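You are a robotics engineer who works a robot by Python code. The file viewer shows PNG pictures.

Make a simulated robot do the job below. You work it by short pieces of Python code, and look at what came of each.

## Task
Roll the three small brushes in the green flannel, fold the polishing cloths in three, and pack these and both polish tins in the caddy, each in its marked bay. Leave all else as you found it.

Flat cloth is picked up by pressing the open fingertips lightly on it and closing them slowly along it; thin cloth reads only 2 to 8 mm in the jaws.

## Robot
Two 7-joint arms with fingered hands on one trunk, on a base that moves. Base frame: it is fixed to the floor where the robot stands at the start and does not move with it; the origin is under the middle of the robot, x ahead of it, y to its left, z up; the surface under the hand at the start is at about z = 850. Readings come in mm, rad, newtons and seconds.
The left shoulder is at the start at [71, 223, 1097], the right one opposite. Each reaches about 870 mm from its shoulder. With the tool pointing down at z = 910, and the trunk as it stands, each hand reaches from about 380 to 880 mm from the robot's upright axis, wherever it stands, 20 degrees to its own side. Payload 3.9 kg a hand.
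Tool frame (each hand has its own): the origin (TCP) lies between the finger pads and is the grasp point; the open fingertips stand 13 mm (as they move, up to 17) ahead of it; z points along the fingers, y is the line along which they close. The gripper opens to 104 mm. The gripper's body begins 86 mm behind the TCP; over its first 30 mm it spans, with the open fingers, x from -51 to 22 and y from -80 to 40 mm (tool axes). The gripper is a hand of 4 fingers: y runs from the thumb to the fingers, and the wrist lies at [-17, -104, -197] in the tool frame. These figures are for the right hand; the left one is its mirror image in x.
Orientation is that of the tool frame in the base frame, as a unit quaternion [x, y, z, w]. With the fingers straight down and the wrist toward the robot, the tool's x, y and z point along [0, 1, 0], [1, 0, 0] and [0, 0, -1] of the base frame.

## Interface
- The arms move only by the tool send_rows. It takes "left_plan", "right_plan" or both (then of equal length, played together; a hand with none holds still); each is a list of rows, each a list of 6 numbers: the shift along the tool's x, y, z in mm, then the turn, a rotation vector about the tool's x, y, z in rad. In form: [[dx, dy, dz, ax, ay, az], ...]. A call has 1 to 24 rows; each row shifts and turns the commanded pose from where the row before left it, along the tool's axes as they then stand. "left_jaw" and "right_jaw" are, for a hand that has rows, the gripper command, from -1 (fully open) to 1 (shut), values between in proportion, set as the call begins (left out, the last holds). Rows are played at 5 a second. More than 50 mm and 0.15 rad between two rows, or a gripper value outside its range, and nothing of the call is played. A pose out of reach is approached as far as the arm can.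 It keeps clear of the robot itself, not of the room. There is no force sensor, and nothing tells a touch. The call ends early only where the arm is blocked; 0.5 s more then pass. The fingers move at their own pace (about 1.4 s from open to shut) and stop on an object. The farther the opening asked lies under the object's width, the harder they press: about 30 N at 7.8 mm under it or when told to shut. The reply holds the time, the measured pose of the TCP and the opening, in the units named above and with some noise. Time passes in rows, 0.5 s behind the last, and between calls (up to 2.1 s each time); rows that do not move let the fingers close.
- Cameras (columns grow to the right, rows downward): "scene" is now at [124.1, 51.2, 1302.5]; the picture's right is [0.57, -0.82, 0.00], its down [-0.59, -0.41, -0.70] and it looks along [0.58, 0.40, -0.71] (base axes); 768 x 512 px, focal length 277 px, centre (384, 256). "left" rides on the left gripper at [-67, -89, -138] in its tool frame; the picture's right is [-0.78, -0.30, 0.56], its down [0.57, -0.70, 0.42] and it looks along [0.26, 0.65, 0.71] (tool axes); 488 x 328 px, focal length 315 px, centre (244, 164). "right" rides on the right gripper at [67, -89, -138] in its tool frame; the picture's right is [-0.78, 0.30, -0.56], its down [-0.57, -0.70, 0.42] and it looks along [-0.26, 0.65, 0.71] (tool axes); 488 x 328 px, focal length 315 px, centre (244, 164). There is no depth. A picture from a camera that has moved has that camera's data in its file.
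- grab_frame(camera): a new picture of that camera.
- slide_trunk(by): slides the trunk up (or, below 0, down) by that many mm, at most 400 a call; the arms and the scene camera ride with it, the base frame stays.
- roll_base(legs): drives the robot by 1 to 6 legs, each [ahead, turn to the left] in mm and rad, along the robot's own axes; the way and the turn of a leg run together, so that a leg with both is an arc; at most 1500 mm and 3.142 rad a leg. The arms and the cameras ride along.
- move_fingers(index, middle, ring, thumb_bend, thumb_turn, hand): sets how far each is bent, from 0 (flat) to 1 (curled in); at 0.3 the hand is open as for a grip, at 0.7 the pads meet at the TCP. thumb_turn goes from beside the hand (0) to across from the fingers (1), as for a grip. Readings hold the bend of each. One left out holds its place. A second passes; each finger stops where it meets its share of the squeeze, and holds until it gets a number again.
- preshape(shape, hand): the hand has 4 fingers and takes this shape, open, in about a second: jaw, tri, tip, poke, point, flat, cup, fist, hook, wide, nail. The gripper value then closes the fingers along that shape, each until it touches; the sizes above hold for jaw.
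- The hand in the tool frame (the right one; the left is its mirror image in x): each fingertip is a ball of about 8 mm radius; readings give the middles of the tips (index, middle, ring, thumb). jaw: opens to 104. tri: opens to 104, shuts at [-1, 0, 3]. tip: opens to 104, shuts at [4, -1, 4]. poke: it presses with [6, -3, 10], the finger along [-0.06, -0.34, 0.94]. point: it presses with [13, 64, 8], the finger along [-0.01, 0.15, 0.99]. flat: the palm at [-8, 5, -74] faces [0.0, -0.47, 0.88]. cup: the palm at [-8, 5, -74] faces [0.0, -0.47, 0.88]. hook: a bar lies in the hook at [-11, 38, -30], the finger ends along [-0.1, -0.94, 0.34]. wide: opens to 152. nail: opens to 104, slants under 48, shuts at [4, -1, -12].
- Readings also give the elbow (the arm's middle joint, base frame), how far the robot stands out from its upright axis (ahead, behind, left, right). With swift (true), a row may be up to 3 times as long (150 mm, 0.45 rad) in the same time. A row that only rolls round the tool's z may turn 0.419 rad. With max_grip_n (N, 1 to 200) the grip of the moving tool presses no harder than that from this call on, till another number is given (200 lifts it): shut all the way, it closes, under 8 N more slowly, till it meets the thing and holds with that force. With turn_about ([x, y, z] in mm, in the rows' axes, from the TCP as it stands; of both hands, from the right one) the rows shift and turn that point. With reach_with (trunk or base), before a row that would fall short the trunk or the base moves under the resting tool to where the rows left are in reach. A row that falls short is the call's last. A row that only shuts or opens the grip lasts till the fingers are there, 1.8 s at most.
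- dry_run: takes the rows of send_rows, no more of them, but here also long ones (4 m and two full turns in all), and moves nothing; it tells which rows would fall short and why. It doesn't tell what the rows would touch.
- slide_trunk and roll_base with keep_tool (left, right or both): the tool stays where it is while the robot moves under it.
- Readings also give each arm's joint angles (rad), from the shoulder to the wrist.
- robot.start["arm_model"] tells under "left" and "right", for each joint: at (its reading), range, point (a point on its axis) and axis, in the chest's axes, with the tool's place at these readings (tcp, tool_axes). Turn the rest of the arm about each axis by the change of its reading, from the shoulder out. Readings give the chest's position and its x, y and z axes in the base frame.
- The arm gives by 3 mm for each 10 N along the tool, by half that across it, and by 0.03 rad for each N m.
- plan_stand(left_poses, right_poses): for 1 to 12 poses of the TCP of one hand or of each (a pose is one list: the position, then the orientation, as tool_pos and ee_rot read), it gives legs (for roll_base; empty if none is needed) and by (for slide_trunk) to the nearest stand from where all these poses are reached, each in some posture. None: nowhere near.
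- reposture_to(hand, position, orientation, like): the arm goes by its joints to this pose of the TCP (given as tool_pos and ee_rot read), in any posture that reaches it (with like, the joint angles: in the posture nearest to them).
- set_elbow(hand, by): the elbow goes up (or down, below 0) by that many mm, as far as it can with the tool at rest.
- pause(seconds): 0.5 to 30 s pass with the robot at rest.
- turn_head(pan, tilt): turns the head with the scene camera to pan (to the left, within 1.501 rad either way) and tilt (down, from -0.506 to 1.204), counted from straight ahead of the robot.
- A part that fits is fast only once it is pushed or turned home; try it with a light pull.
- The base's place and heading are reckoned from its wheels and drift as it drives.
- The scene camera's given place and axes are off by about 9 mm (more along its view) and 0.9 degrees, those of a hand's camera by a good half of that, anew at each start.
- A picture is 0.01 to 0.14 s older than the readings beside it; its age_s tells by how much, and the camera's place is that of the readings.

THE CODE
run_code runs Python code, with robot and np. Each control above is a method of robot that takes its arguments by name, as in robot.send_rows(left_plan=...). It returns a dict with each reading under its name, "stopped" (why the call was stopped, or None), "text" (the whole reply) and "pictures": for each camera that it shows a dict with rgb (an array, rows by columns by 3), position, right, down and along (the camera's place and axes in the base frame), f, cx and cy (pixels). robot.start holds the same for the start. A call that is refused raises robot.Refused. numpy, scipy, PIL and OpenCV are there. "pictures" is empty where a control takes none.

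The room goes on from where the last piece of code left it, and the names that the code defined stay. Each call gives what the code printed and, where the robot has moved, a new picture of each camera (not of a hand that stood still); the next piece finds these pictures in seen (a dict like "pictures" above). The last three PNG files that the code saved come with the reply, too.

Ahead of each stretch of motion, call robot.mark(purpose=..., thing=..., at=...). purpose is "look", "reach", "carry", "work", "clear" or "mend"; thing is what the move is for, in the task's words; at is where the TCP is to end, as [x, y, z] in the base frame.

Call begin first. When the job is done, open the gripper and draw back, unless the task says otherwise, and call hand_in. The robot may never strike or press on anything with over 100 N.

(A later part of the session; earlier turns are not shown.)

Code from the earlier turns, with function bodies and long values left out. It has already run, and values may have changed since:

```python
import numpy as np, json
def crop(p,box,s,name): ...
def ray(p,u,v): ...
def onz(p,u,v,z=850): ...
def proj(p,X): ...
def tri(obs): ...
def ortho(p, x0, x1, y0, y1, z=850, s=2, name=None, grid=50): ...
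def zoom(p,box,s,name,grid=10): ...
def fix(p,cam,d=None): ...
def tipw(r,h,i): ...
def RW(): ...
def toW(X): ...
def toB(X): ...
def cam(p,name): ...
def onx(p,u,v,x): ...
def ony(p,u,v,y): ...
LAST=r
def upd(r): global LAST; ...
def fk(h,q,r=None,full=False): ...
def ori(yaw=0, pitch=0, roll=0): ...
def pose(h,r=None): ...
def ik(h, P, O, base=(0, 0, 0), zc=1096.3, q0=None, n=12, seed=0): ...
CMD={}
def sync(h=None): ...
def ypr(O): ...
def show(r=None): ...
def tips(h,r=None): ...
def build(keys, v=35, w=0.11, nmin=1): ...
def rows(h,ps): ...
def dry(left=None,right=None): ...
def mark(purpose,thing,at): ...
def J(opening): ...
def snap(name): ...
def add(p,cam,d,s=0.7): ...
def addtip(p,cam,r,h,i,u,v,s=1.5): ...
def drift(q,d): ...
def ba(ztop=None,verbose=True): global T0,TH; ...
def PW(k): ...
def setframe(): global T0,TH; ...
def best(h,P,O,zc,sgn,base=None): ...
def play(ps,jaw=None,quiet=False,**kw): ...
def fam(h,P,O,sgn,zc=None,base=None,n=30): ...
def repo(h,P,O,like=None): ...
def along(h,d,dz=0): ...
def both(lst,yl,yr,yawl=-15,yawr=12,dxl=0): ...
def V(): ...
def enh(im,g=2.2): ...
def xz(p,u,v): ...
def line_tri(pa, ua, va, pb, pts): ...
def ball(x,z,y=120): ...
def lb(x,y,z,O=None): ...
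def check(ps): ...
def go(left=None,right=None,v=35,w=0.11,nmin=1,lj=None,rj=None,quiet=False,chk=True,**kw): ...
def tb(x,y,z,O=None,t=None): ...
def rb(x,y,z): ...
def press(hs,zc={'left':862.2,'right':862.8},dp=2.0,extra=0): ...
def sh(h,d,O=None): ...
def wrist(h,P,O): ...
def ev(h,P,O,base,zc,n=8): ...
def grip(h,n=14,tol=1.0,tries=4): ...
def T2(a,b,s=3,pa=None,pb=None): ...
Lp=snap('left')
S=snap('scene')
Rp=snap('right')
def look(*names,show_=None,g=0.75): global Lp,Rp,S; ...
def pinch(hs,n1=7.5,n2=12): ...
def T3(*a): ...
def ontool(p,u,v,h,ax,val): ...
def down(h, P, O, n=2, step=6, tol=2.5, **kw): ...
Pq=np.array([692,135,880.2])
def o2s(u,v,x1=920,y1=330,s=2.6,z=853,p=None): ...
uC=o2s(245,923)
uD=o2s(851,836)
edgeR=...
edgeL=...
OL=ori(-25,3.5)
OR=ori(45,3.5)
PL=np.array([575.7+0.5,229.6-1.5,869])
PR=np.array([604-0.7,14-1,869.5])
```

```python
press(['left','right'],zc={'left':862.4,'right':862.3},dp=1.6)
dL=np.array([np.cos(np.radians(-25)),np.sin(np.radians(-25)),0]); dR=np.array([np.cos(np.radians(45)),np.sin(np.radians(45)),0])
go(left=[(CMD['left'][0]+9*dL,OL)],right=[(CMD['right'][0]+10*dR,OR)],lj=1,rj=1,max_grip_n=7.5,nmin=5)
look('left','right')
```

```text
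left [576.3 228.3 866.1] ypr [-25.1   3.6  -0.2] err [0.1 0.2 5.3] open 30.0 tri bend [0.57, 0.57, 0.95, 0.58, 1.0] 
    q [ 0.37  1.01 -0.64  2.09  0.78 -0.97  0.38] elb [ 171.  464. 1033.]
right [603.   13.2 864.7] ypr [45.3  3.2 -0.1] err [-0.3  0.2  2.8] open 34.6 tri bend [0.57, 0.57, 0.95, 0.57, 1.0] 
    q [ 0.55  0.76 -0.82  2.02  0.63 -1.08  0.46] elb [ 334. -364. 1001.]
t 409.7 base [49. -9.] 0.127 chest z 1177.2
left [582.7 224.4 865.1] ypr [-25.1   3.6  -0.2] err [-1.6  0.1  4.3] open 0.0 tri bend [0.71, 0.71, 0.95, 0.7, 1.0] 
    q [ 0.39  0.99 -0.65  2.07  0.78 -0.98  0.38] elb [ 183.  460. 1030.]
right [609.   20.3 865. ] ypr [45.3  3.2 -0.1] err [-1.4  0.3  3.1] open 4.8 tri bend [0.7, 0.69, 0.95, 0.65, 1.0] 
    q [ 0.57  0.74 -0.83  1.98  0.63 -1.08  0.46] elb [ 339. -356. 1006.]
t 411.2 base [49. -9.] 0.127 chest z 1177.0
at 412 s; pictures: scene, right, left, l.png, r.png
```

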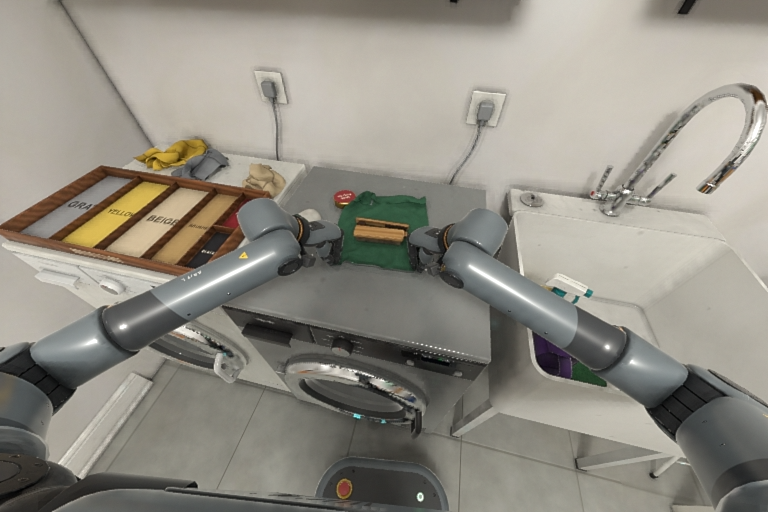

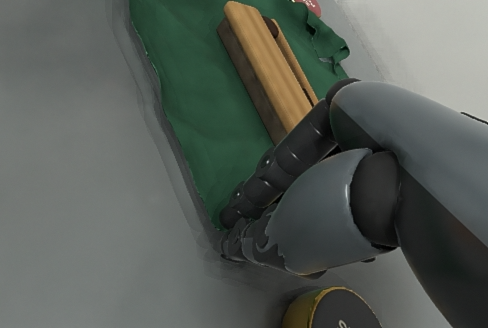

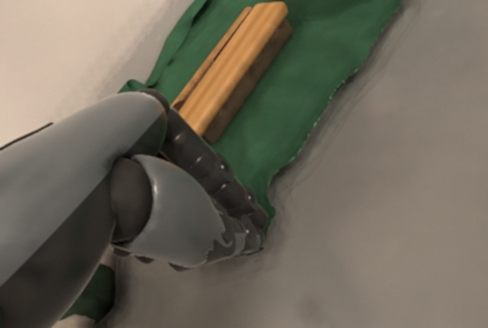

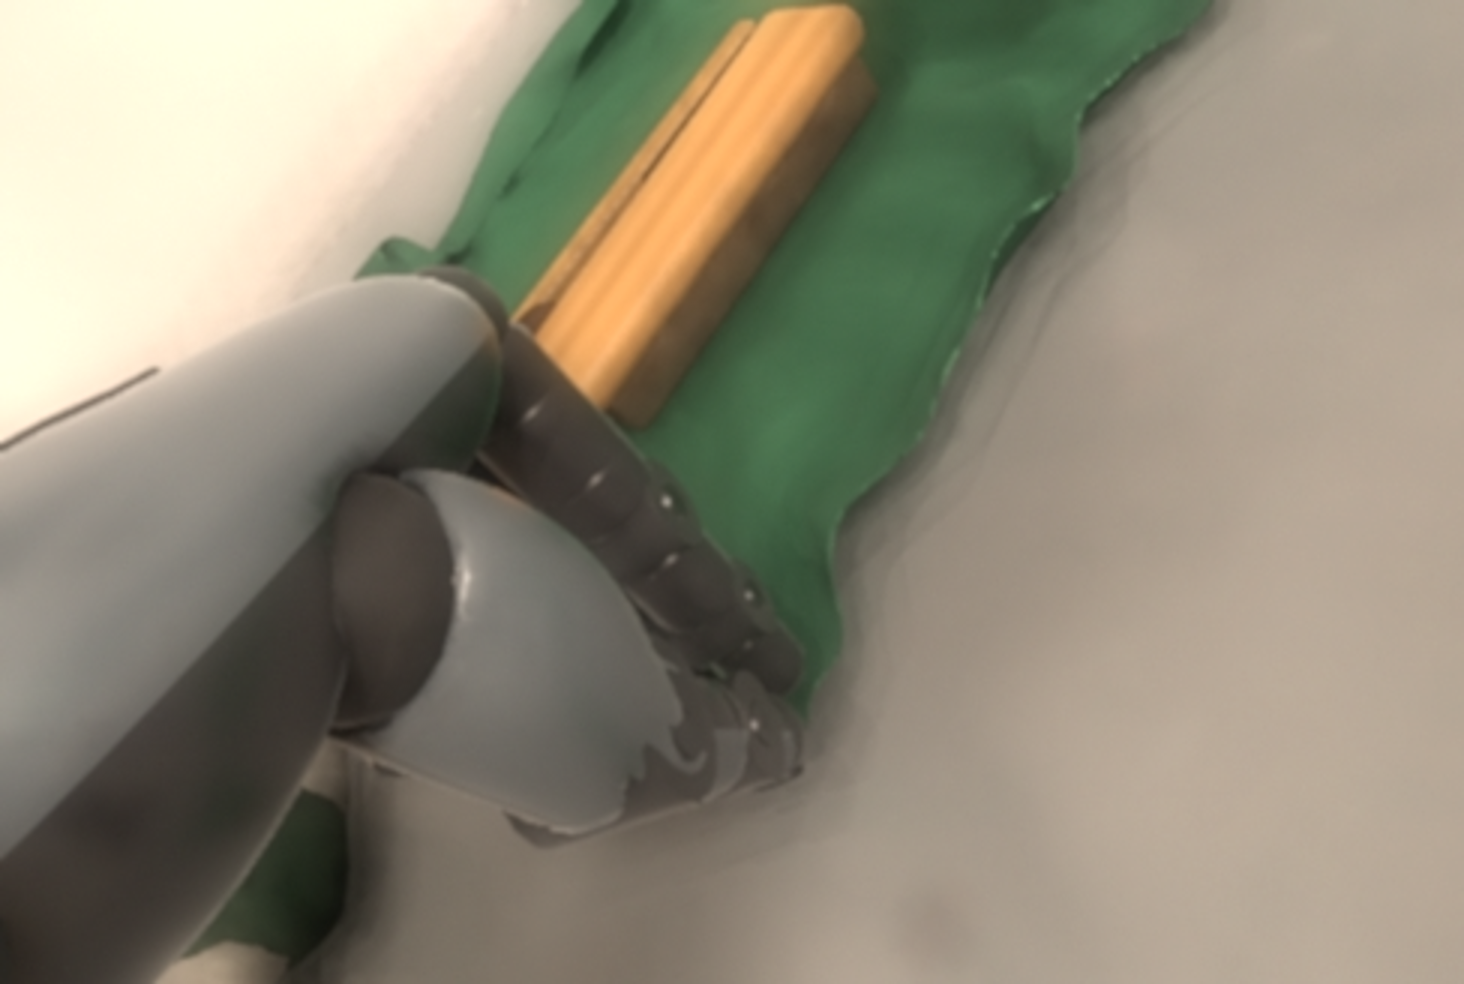

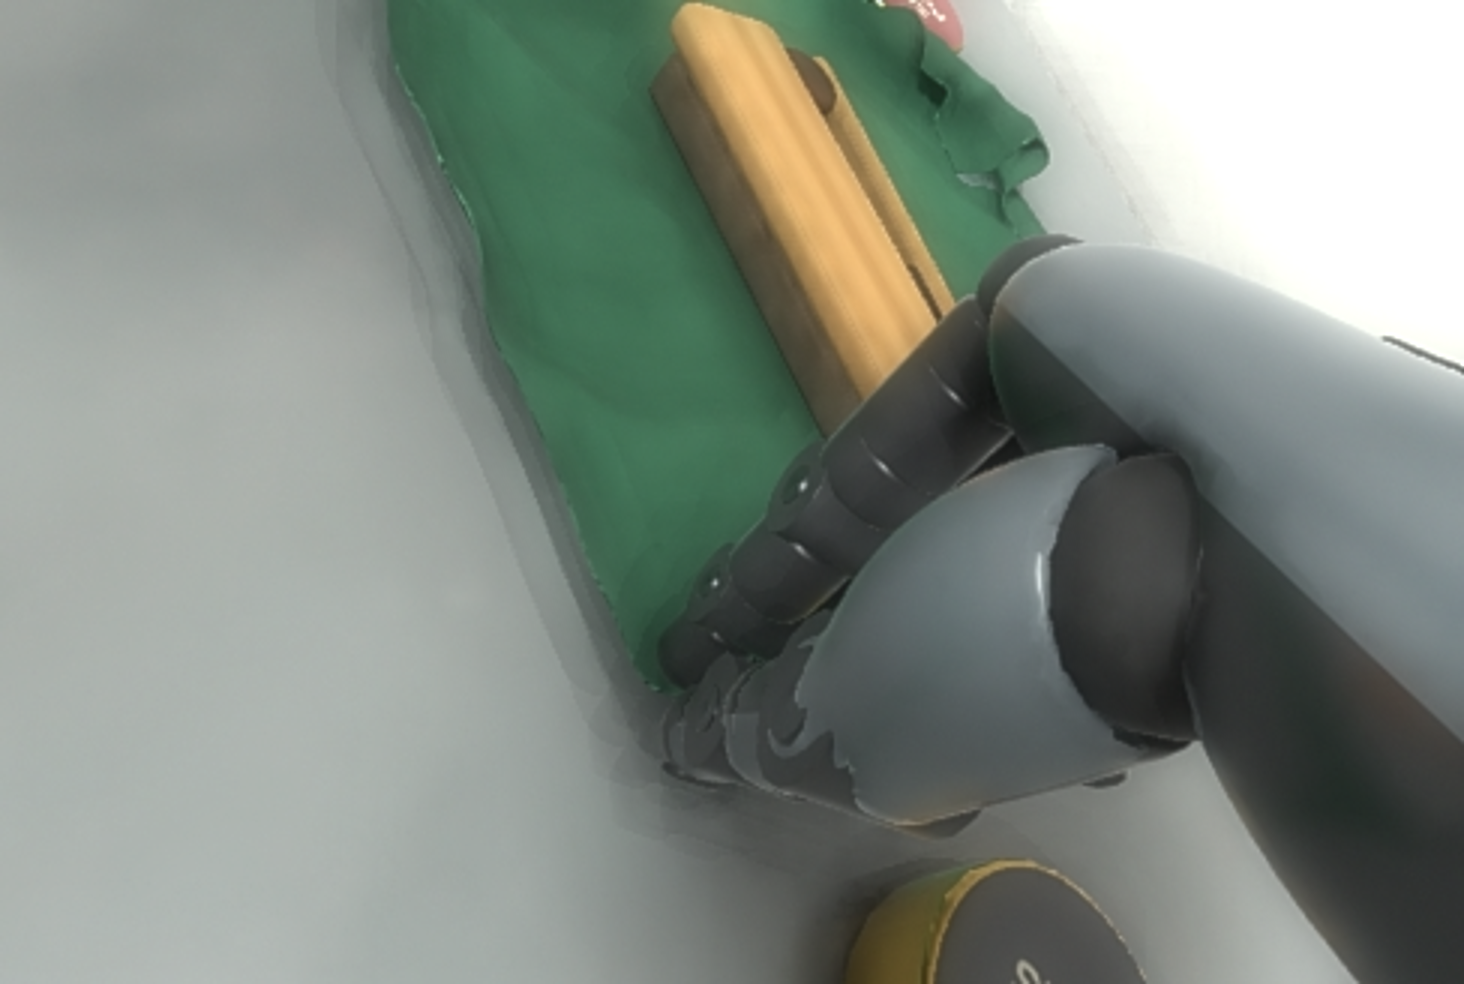

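```python
go(left=[CMD['left']],right=[CMD['right']],lj=1,rj=1,max_grip_n=12,quiet=True)
print(LAST['left_opening'],LAST['right_opening'])
mark('work','near flap of the green flannel',[730,215,895])
go(left=[(CMD['left'][0]+[4,-2,21],OL)],right=[(CMD['right'][0]+[4,2,20],OR)],v=7)
look('left','right')
```

```text
0.0 0.0
left [587.3 222.4 881.7] ypr [-25.    3.5  -0.1] err [-1.1  0.1 -0.1] open 0.0 tri bend [0.69, 0.71, 0.97, 0.7, 1.0] 
    q [ 0.43  1.   -0.65  2.08  0.81 -1.    0.4 ] elb [ 184.  460. 1041.]
right [614.9  24.2 880.3] ypr [45.3  3.3 -0. ] err [ 0.6  2.1 -1.6] open 0.0 tri bend [0.7, 0.72, 1.0, 0.7, 1.0] 
    q [ 0.6   0.74 -0.81  1.99  0.66 -1.11  0.46] elb [ 348. -352. 1009.]
t 414.3 base [49. -9.] 0.127 chest z 1177.7
at 416 s; pictures: scene, right, left, l.png, r.png
```

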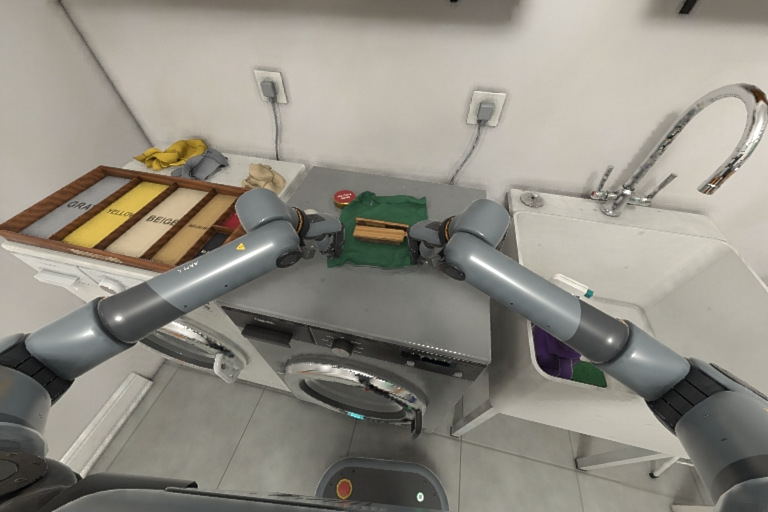

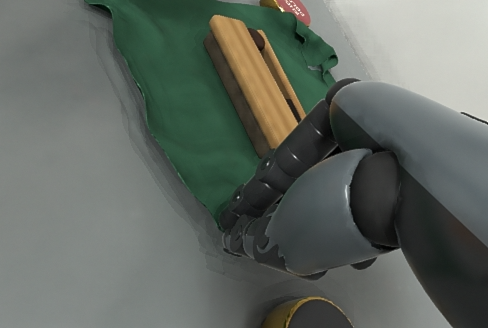

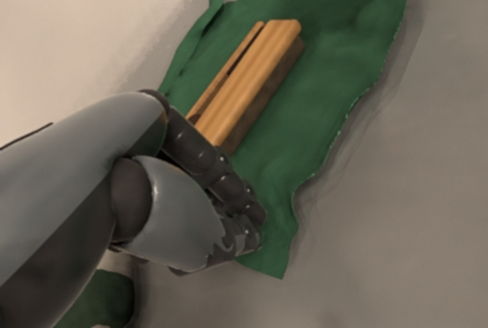

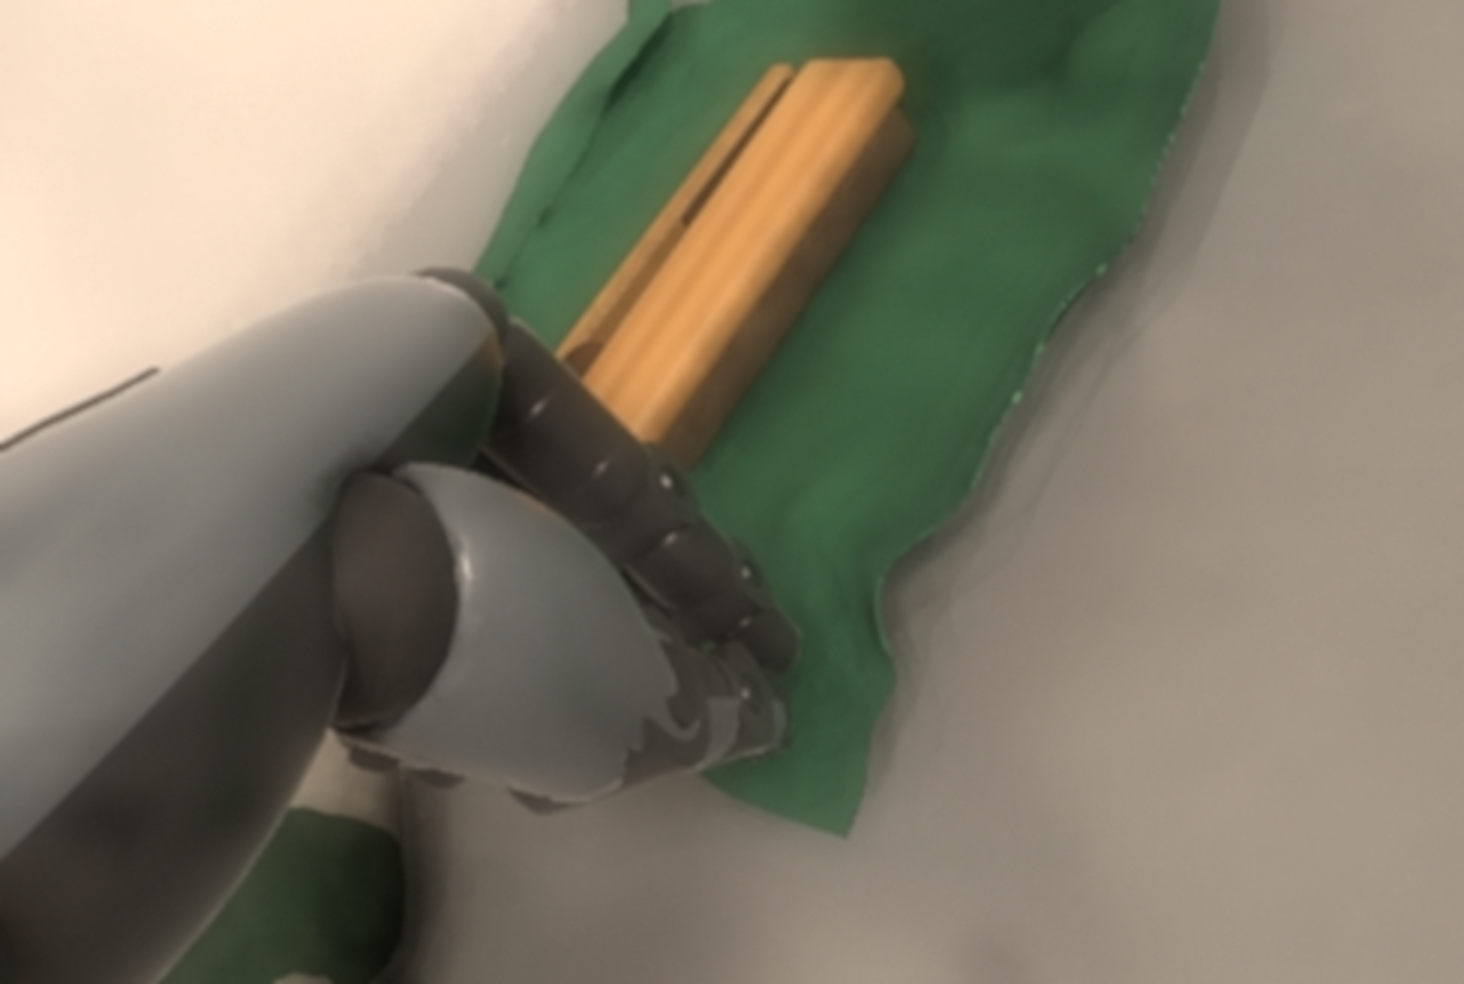

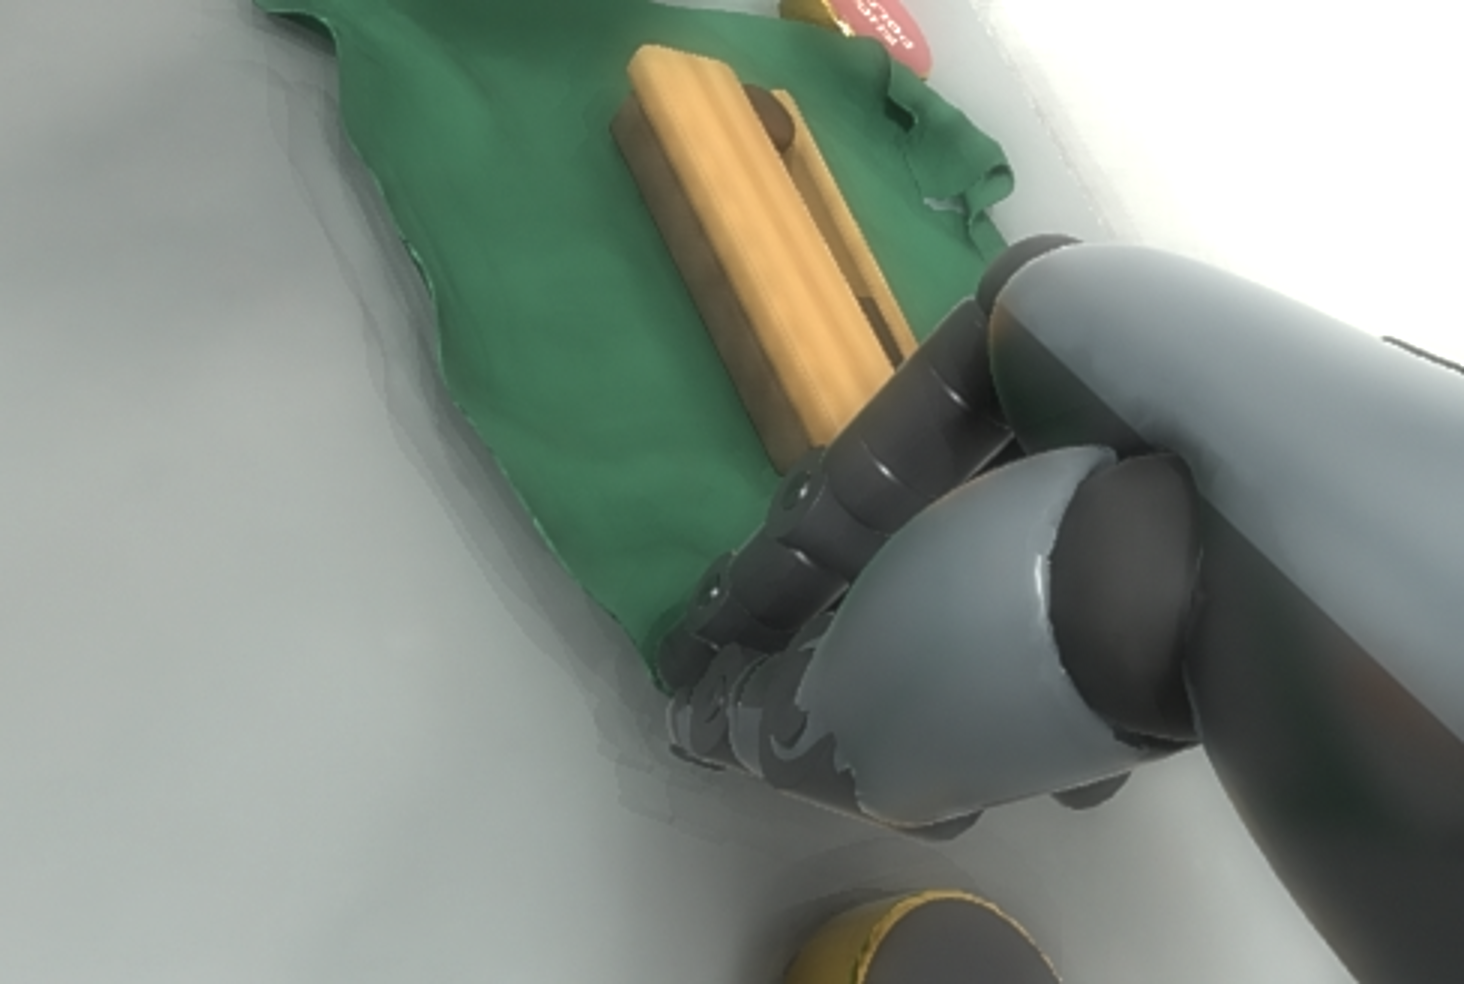

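```python
look('scene')
zoom(S,(315,235,375,285),16,'z.png',grid=5)
for z in (852,855): print(onz(Lp,848/3,837/3,z).round(1))
ortho(Lp,520,720,110,310,z=854,s=4,name='o2.png',grid=20)
zoom(Rp,(60,0,200,160),7,'z2.png',grid=20)
```

```text
[565.8 235.1 852. ]
[564.1 234.5 855. ]
at 418 s; pictures: z.png, o2.png, z2.png
```

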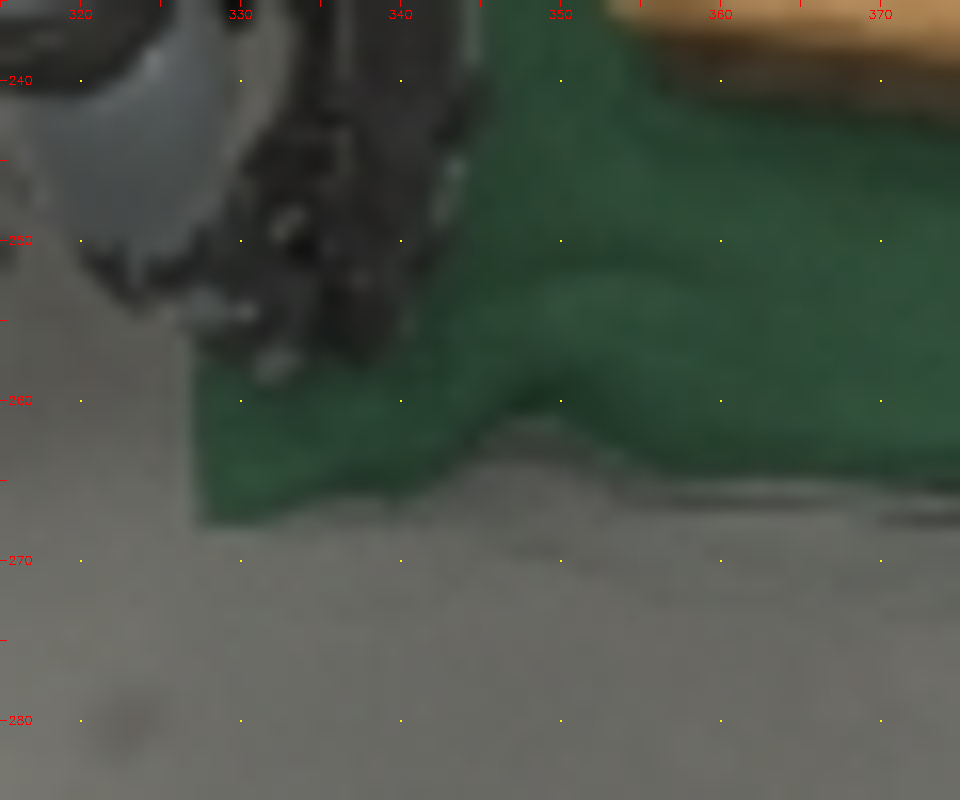

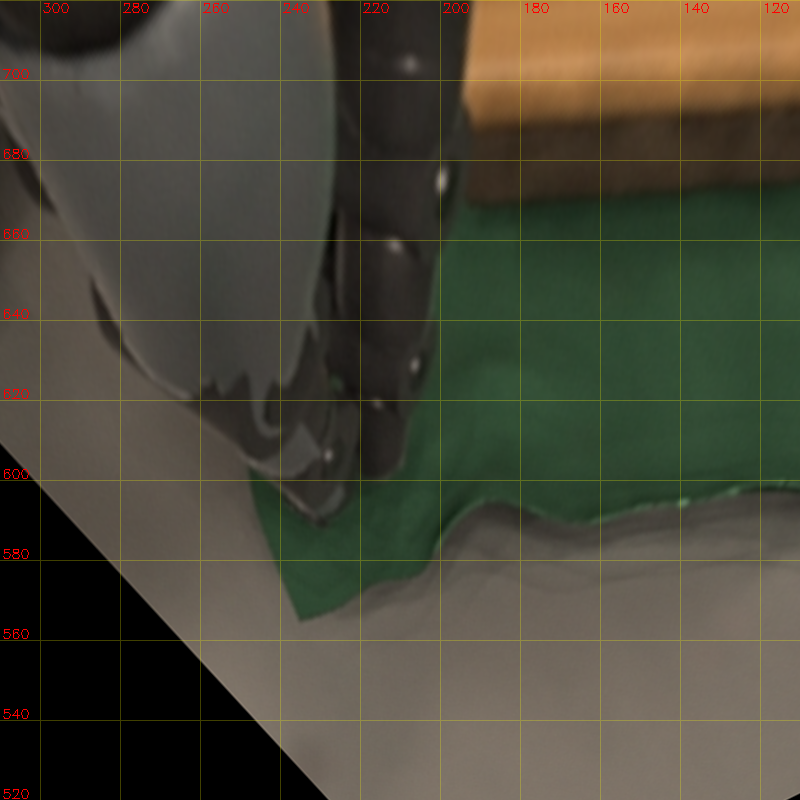

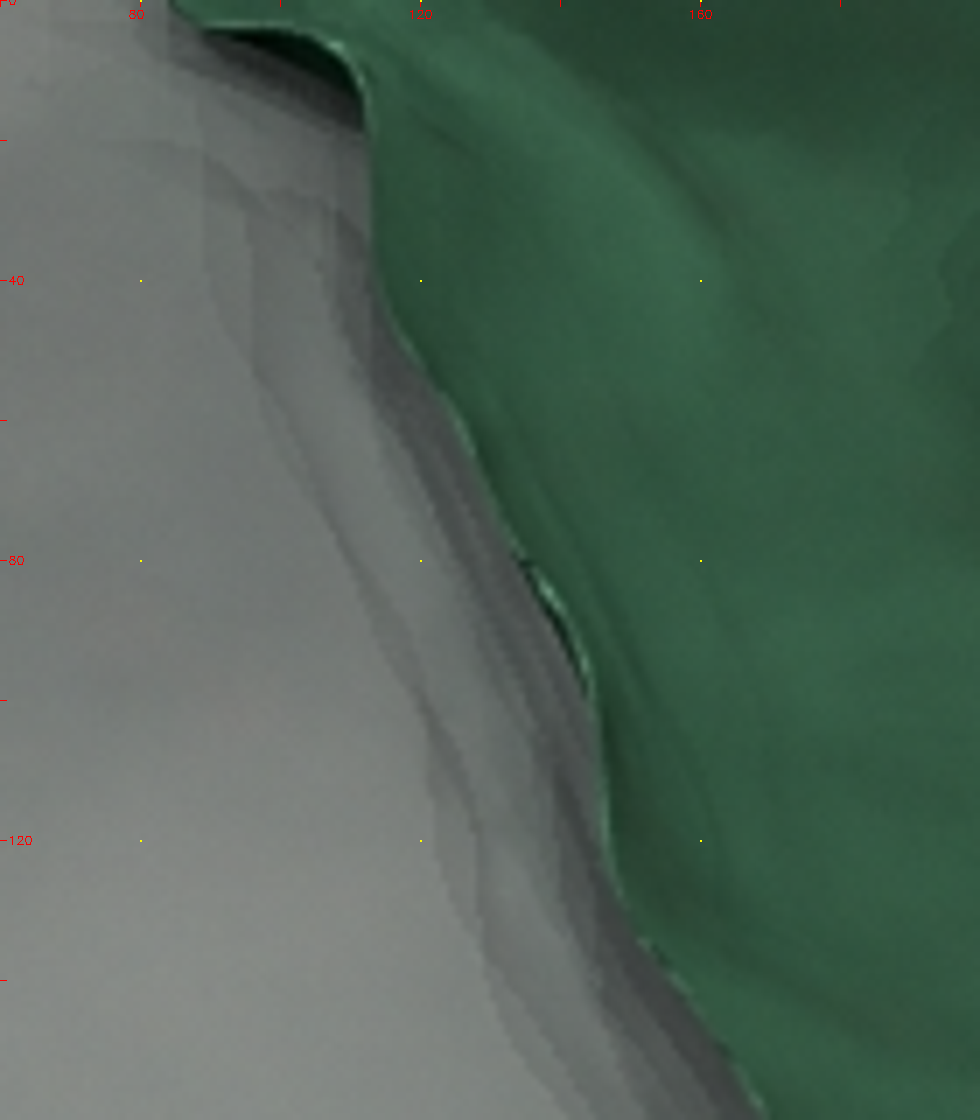

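```python
edgeR=[(84,0),(89,4),(97,3.5),(105,5),(110,8),(112.5,16),(113,35),(117,48),(125,61),(134,78),(144,94),(146,115),(149,130),(160,145),(169,160)]
edgeL=[(893,690),(885,650),(876,610),(884,578),(910,548),(940,525),(975,485),(1015,400),(1040,345),(1100,270),(1140,220)]
for (u,v) in edgeL:
    a=line_tri(Lp,u/3,v/3,Rp,edgeR); print((u,v),a)
print(tri([(S,348.5,260.7),(Lp,880/3,590/3),(Rp,110,8)]))
print(tri([(S,327.4,267.6),(Lp,848/3,837/3)]))
```

```text
(893, 690) (array([577. , 207.1, 852.3]), np.float64(0.05))
(885, 650) (array([661.5, 199.4, 740.8]), np.float64(0.01))
(876, 610) (array([593.4, 195.6, 850.8]), np.float64(0.03))
(884, 578) (array([587.1, 189.9, 863.5]), np.float64(0.0))
(910, 548) (array([586.5, 181.7, 863.3]), np.float64(0.03))
(940, 525) (array([624.3, 164. , 808.6]), np.float64(0.01))
(975, 485) (array([585.1, 162.9, 860.1]), np.float64(0.01))
(1015, 400) (array([595.5, 139.5, 852.6]), np.float64(0.02))
(1040, 345) (array([562.3, 147.4, 899.6]), np.float64(0.01))
(1100, 270) (array([588.5, 110.7, 864.8]), np.float64(0.02))
(1140, 220) (array([594.1,  91.5, 856.7]), np.float64(0.02))
(array([587.5199087 , 190.28727318, 864.20944614]), [array([-1.3,  0.7]), array([-0. , -4.2]), array([1.5, 1.4])])
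(array([564.24069983, 234.18201896, 855.65243519]), [array([-0.2,  0.2]), array([-0.4, -1. ])])
at 418 s; pictures: none, as the robot has not moved
```

```python
OL=ori(-12,15); d=np.array([np.cos(np.radians(-12)),np.sin(np.radians(-12)),0])
def tcp_for_thumb(T,O,op): 
    M=O if isinstance(O,np.ndarray) else O.as_matrix()
    return np.array(T,float)-M@np.array([0,-(op/2+8),3.0])
T0_=np.array([570,191,859.6]); T1_=np.array([593,186.3,859.4])
mark('mend','near edge of the green flannel',tcp_for_thumb(T1_,OL,40))
go(left=[(tcp_for_thumb(T0_+[-3,6,16],OL,40),ori(-16,11)),(tcp_for_thumb(T0_+[0,0,3],OL,40),OL)],lj=J(40),v=14,max_grip_n=12)
print(tips('left').round(1))
e=tips('left')[3]-(T0_+[0,0,3]); print(e)
go(left=[(tcp_for_thumb(T0_+[4,-1,0]-e,OL,40),OL),(tcp_for_thumb(T1_-e,OL,40),OL)],v=7)
print(tips('left').round(1))
look('left','right')
```

```text
left [596.5 186.8 871.6] ypr [-11.9  14.9   0.1] err [ 0.8  1.3 -1.1] open 39.2 tri bend [0.55, 0.55, 0.95, 0.55, 1.0] 
    q [ 0.28  0.81 -0.69  2.1   0.23 -0.96  0.75] elb [163. 426. 983.]
right [614.9  24.2 879.9] ypr [45.3  3.3 -0. ] err [ 0.6  2.1 -2. ] open 0.0 tri bend [0.7, 0.72, 1.0, 0.7, 1.0] 
    q [ 0.6   0.74 -0.81  1.99  0.66 -1.11  0.46] elb [ 348. -352. 1009.]
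t 420.0 base [49. -9.] 0.127 chest z 1177.7
[[621.3 172.1 874.5]
 [626.  191.5 874.8]
 [582.5 220.9 921.8]
 [571.6 192.1 861.2]]
[ 1.57535024  1.086673   -1.41124853]
left [617.  181.1 871.7] ypr [-11.9  14.9   0.1] err [-0.1  1.4  0.7] open 39.4 tri bend [0.55, 0.55, 0.95, 0.55, 1.0] 
    q [ 0.34  0.76 -0.71  2.02  0.25 -0.96  0.73] elb [182. 417. 979.]
right [614.8  24.1 879.9] ypr [45.3  3.3 -0. ] err [ 0.4  2.1 -2. ] open 0.0 tri bend [0.7, 0.72, 1.0, 0.7, 1.0] 
    q [ 0.6   0.74 -0.81  1.99  0.66 -1.11  0.46] elb [ 348. -352. 1009.]
t 421.3 base [49. -9.] 0.127 chest z 1177.7
[[641.8 166.4 874.6]
 [646.5 185.7 874.9]
 [603.  215.2 921.9]
 [590.  186.8 861.2]]
at 421 s; pictures: scene, left, l.png, r.png
```

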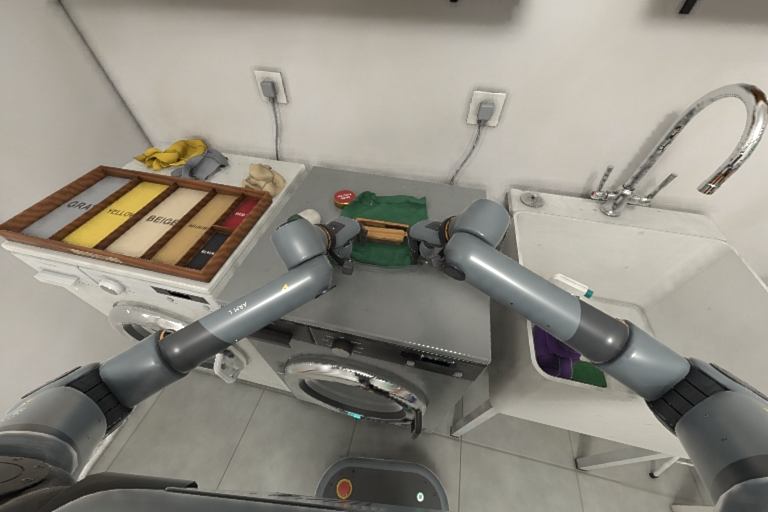

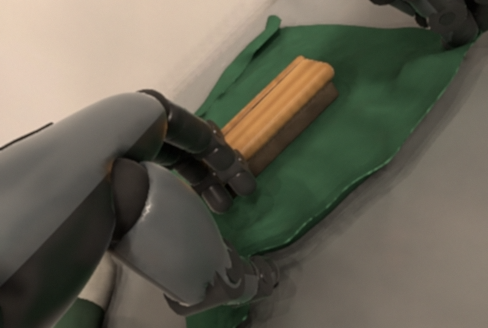

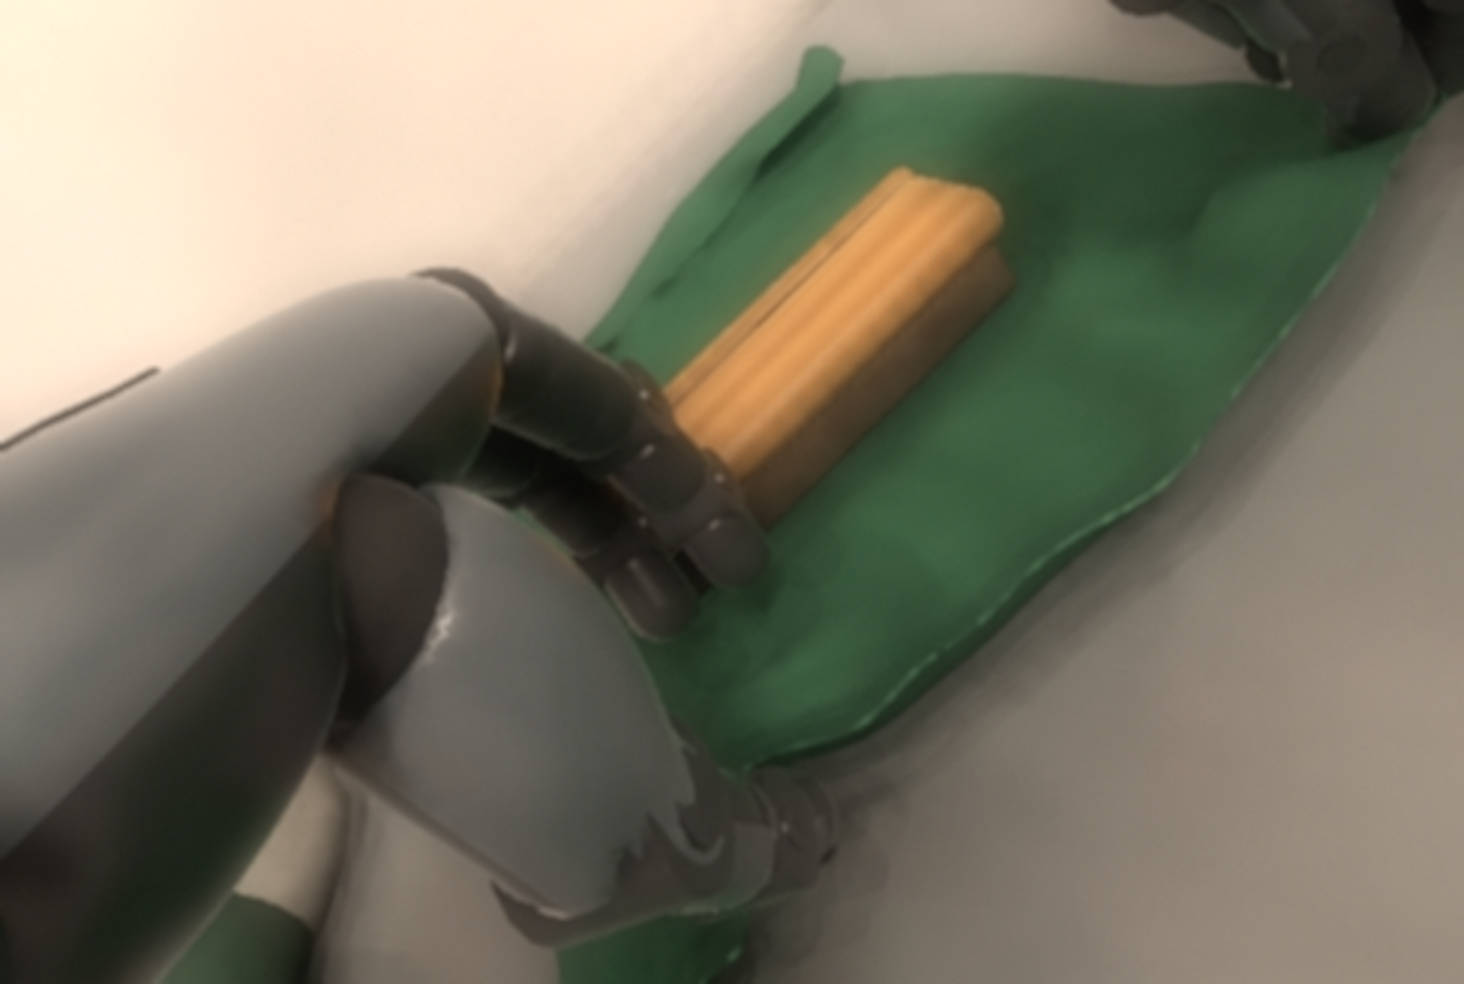

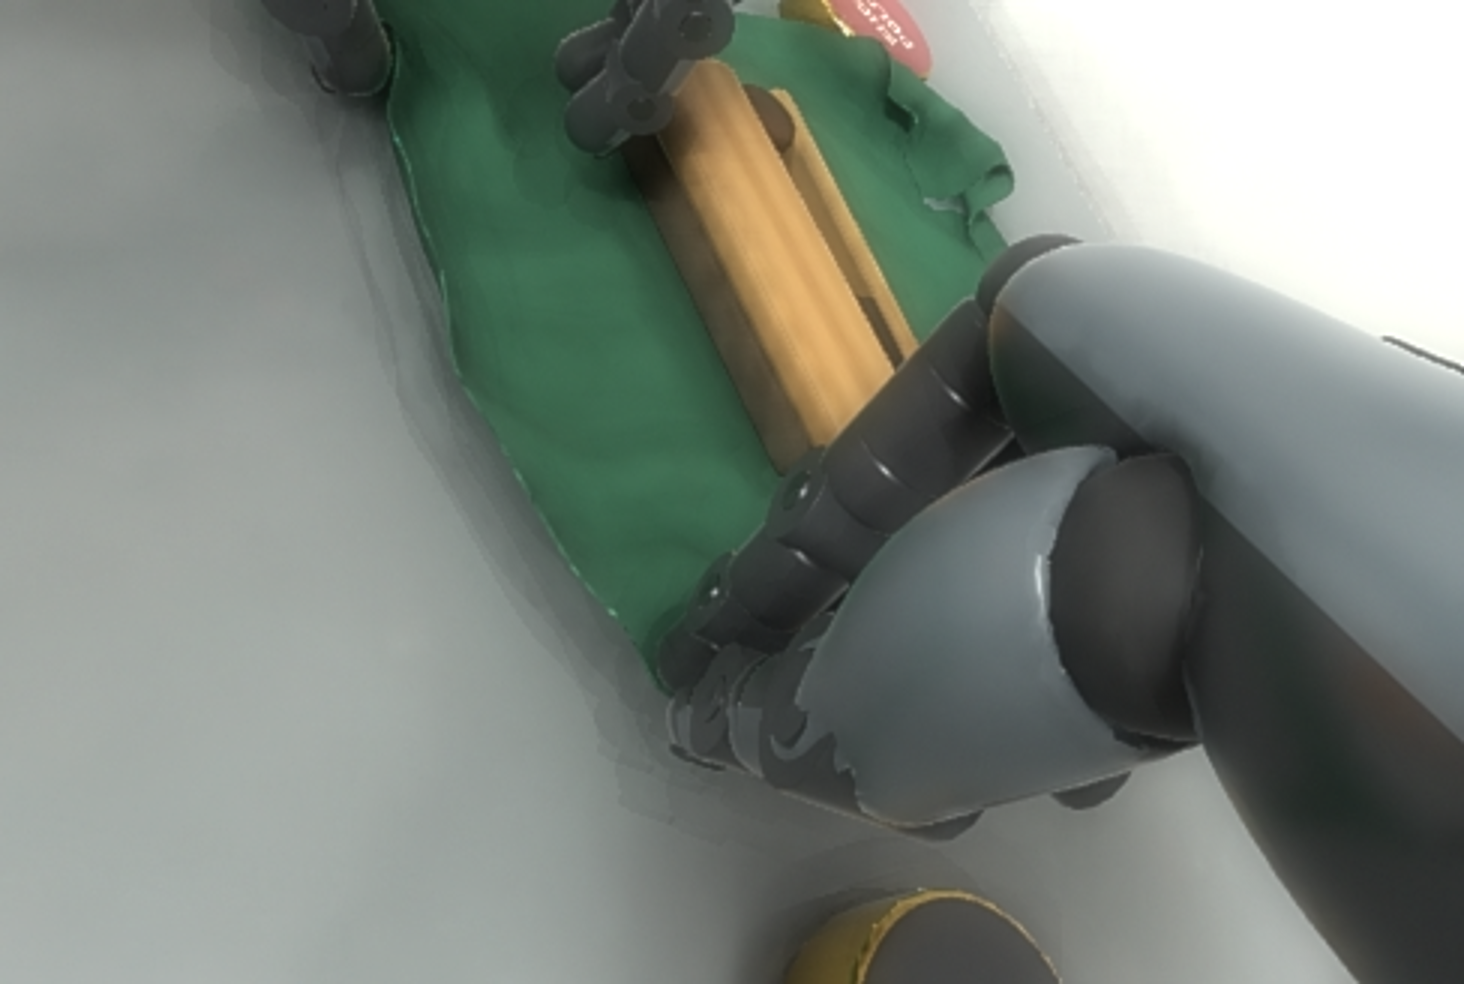

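```python
P=CMD['left'][0]
go(left=[(P-12*d+[0,0,-3.5],OL)],lj=1,max_grip_n=7.5,nmin=7)
print(tips('left').round(1))
go(left=[CMD['left']],lj=1,max_grip_n=12,quiet=True); print(LAST['left_opening'])
look('left','right')
```

```text
left [606.  184.2 867.7] ypr [-11.9  14.9   0.1] err [0.6 2.  0.2] open 0.2 tri bend [0.7, 0.71, 0.95, 0.68, 1.0] 
    q [ 0.3   0.78 -0.7   2.06  0.23 -0.96  0.74] elb [172. 421. 976.]
right [614.8  24.1 879.9] ypr [45.3  3.3 -0. ] err [ 0.4  2.1 -2. ] open 0.0 tri bend [0.7, 0.72, 1.0, 0.7, 1.0] 
    q [ 0.6   0.74 -0.81  1.99  0.66 -1.11  0.46] elb [ 348. -352. 1009.]
t 423.2 base [49. -9.] 0.127 chest z 1177.7
[[608.5 177.4 865.3]
 [611.4 194.3 863.8]
 [592.  218.3 917.9]
 [596.2 186.8 862.1]]
0.2
at 424 s; pictures: scene, left, l.png, r.png
```

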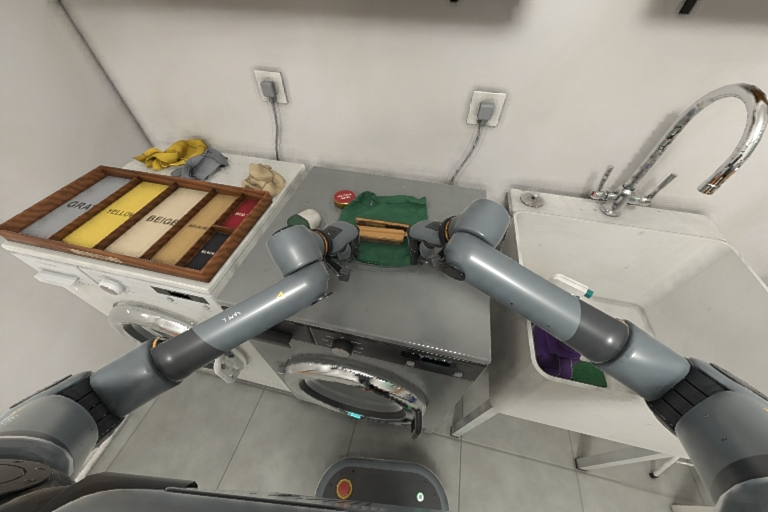

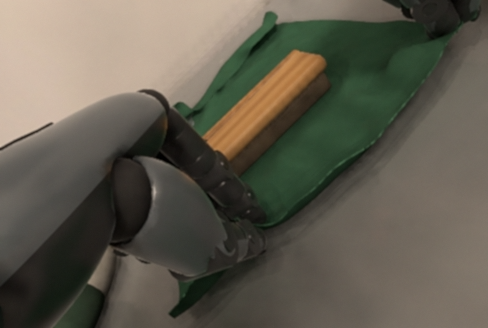

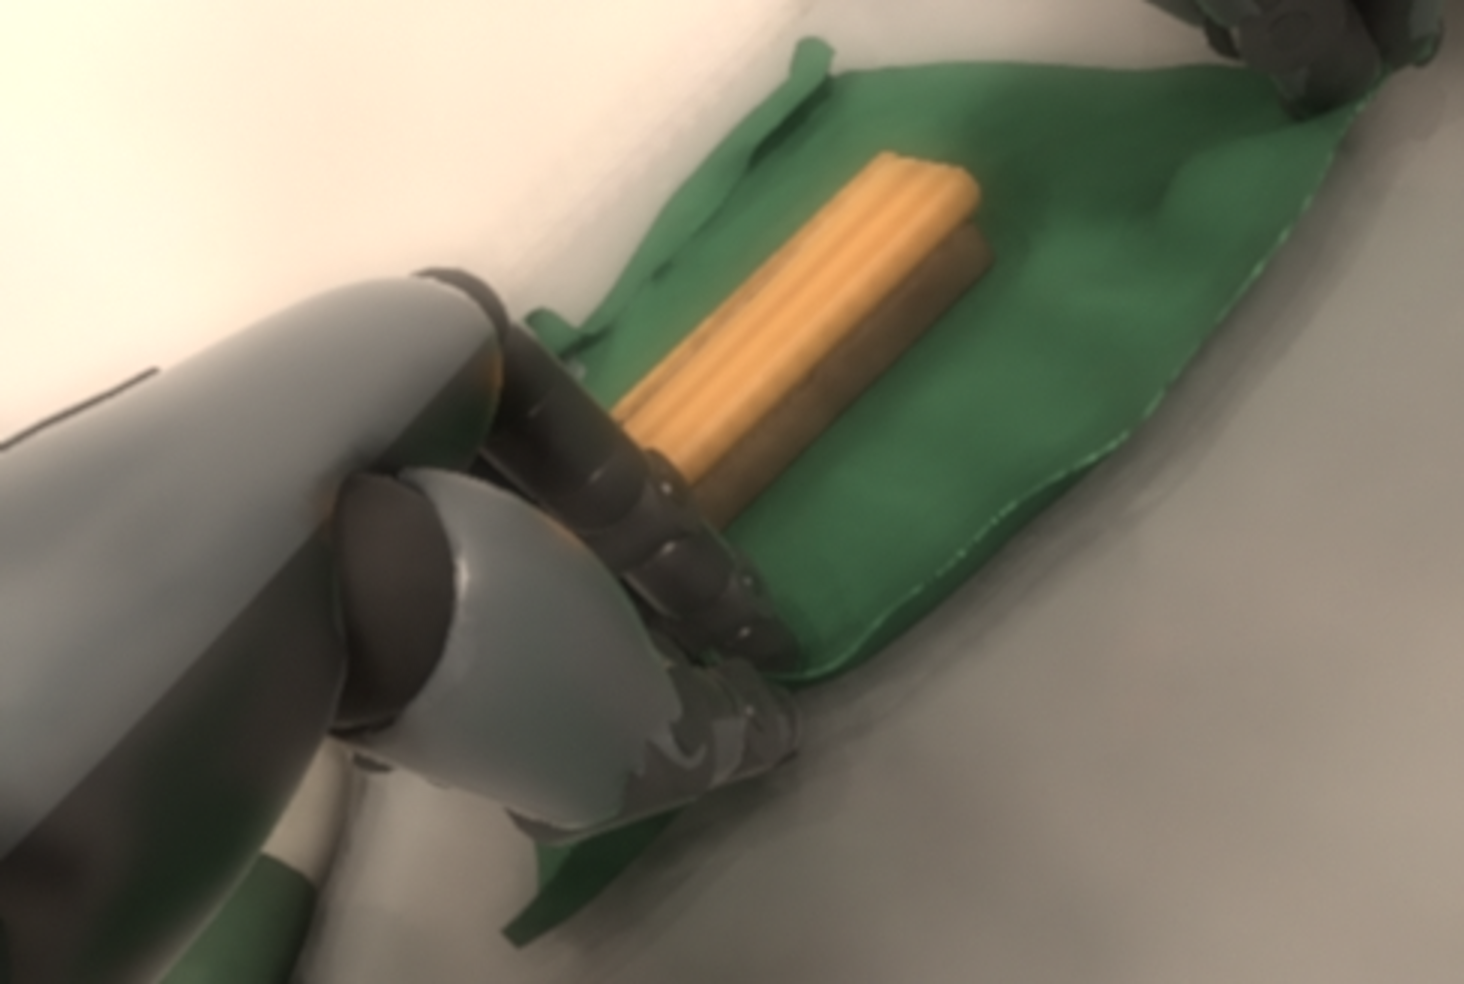

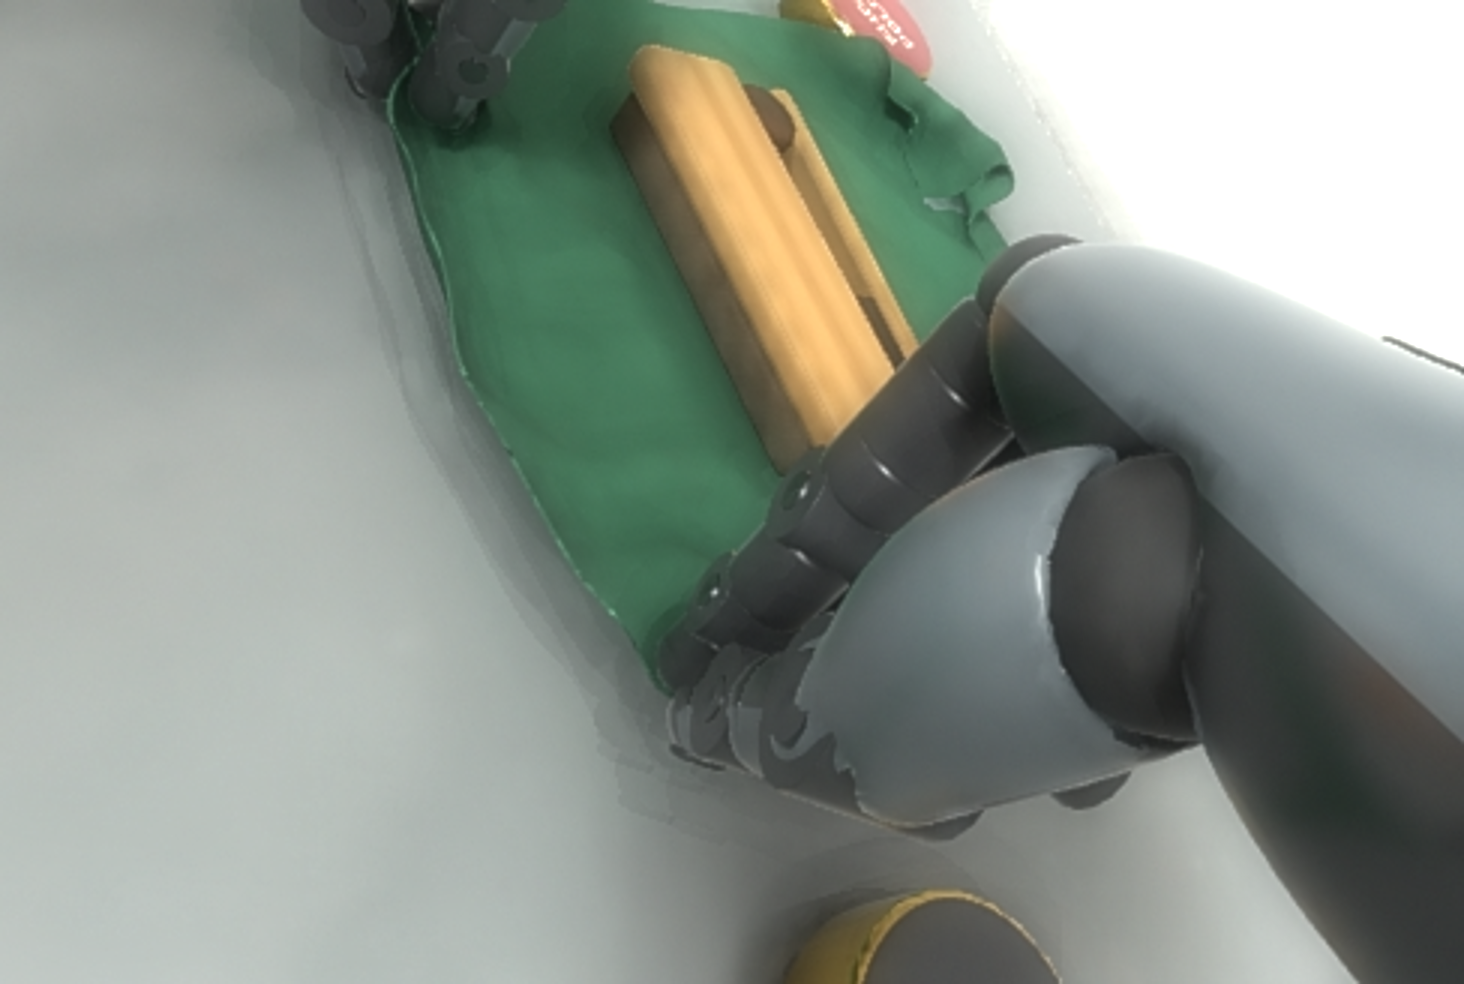

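```python
mark('work','near flap of the green flannel',[714,186,896])
go(left=[([613,184,893],ori(-12,12)),([640,184.5,917],ori(-12,8)),([676,185.5,926],ori(-11,4))],
   right=[([622,24,898],ori(42,3)),([647,24,919],ori(36,2)),([683,25,927],ori(28,0))],v=14,max_grip_n=12)
look('left','right','scene')
zoom(S,(320,180,440,280),9,'z.png')
```

```text
left [676.3 186.1 926.9] ypr [-11.1   4.1  -0. ] err [0.3 0.6 0.9] open 0.2 tri bend [0.7, 0.72, 1.0, 0.7, 1.0] 
    q [ 0.7   0.72 -0.7   1.82  0.62 -1.21  0.62] elb [ 273.  402. 1029.]
right [682.2  25.4 925.5] ypr [28.5  0.  -0.4] err [-0.8  0.4 -1.5] open 0.0 tri bend [0.7, 0.72, 1.0, 0.7, 1.0] 
    q [ 0.8   0.61 -0.78  1.77  0.62 -1.31  0.66] elb [ 391. -307. 1027.]
t 426.6 base [49. -9.] 0.127 chest z 1177.3
at 427 s; pictures: scene, right, left, l.png, r.png, z.png
```

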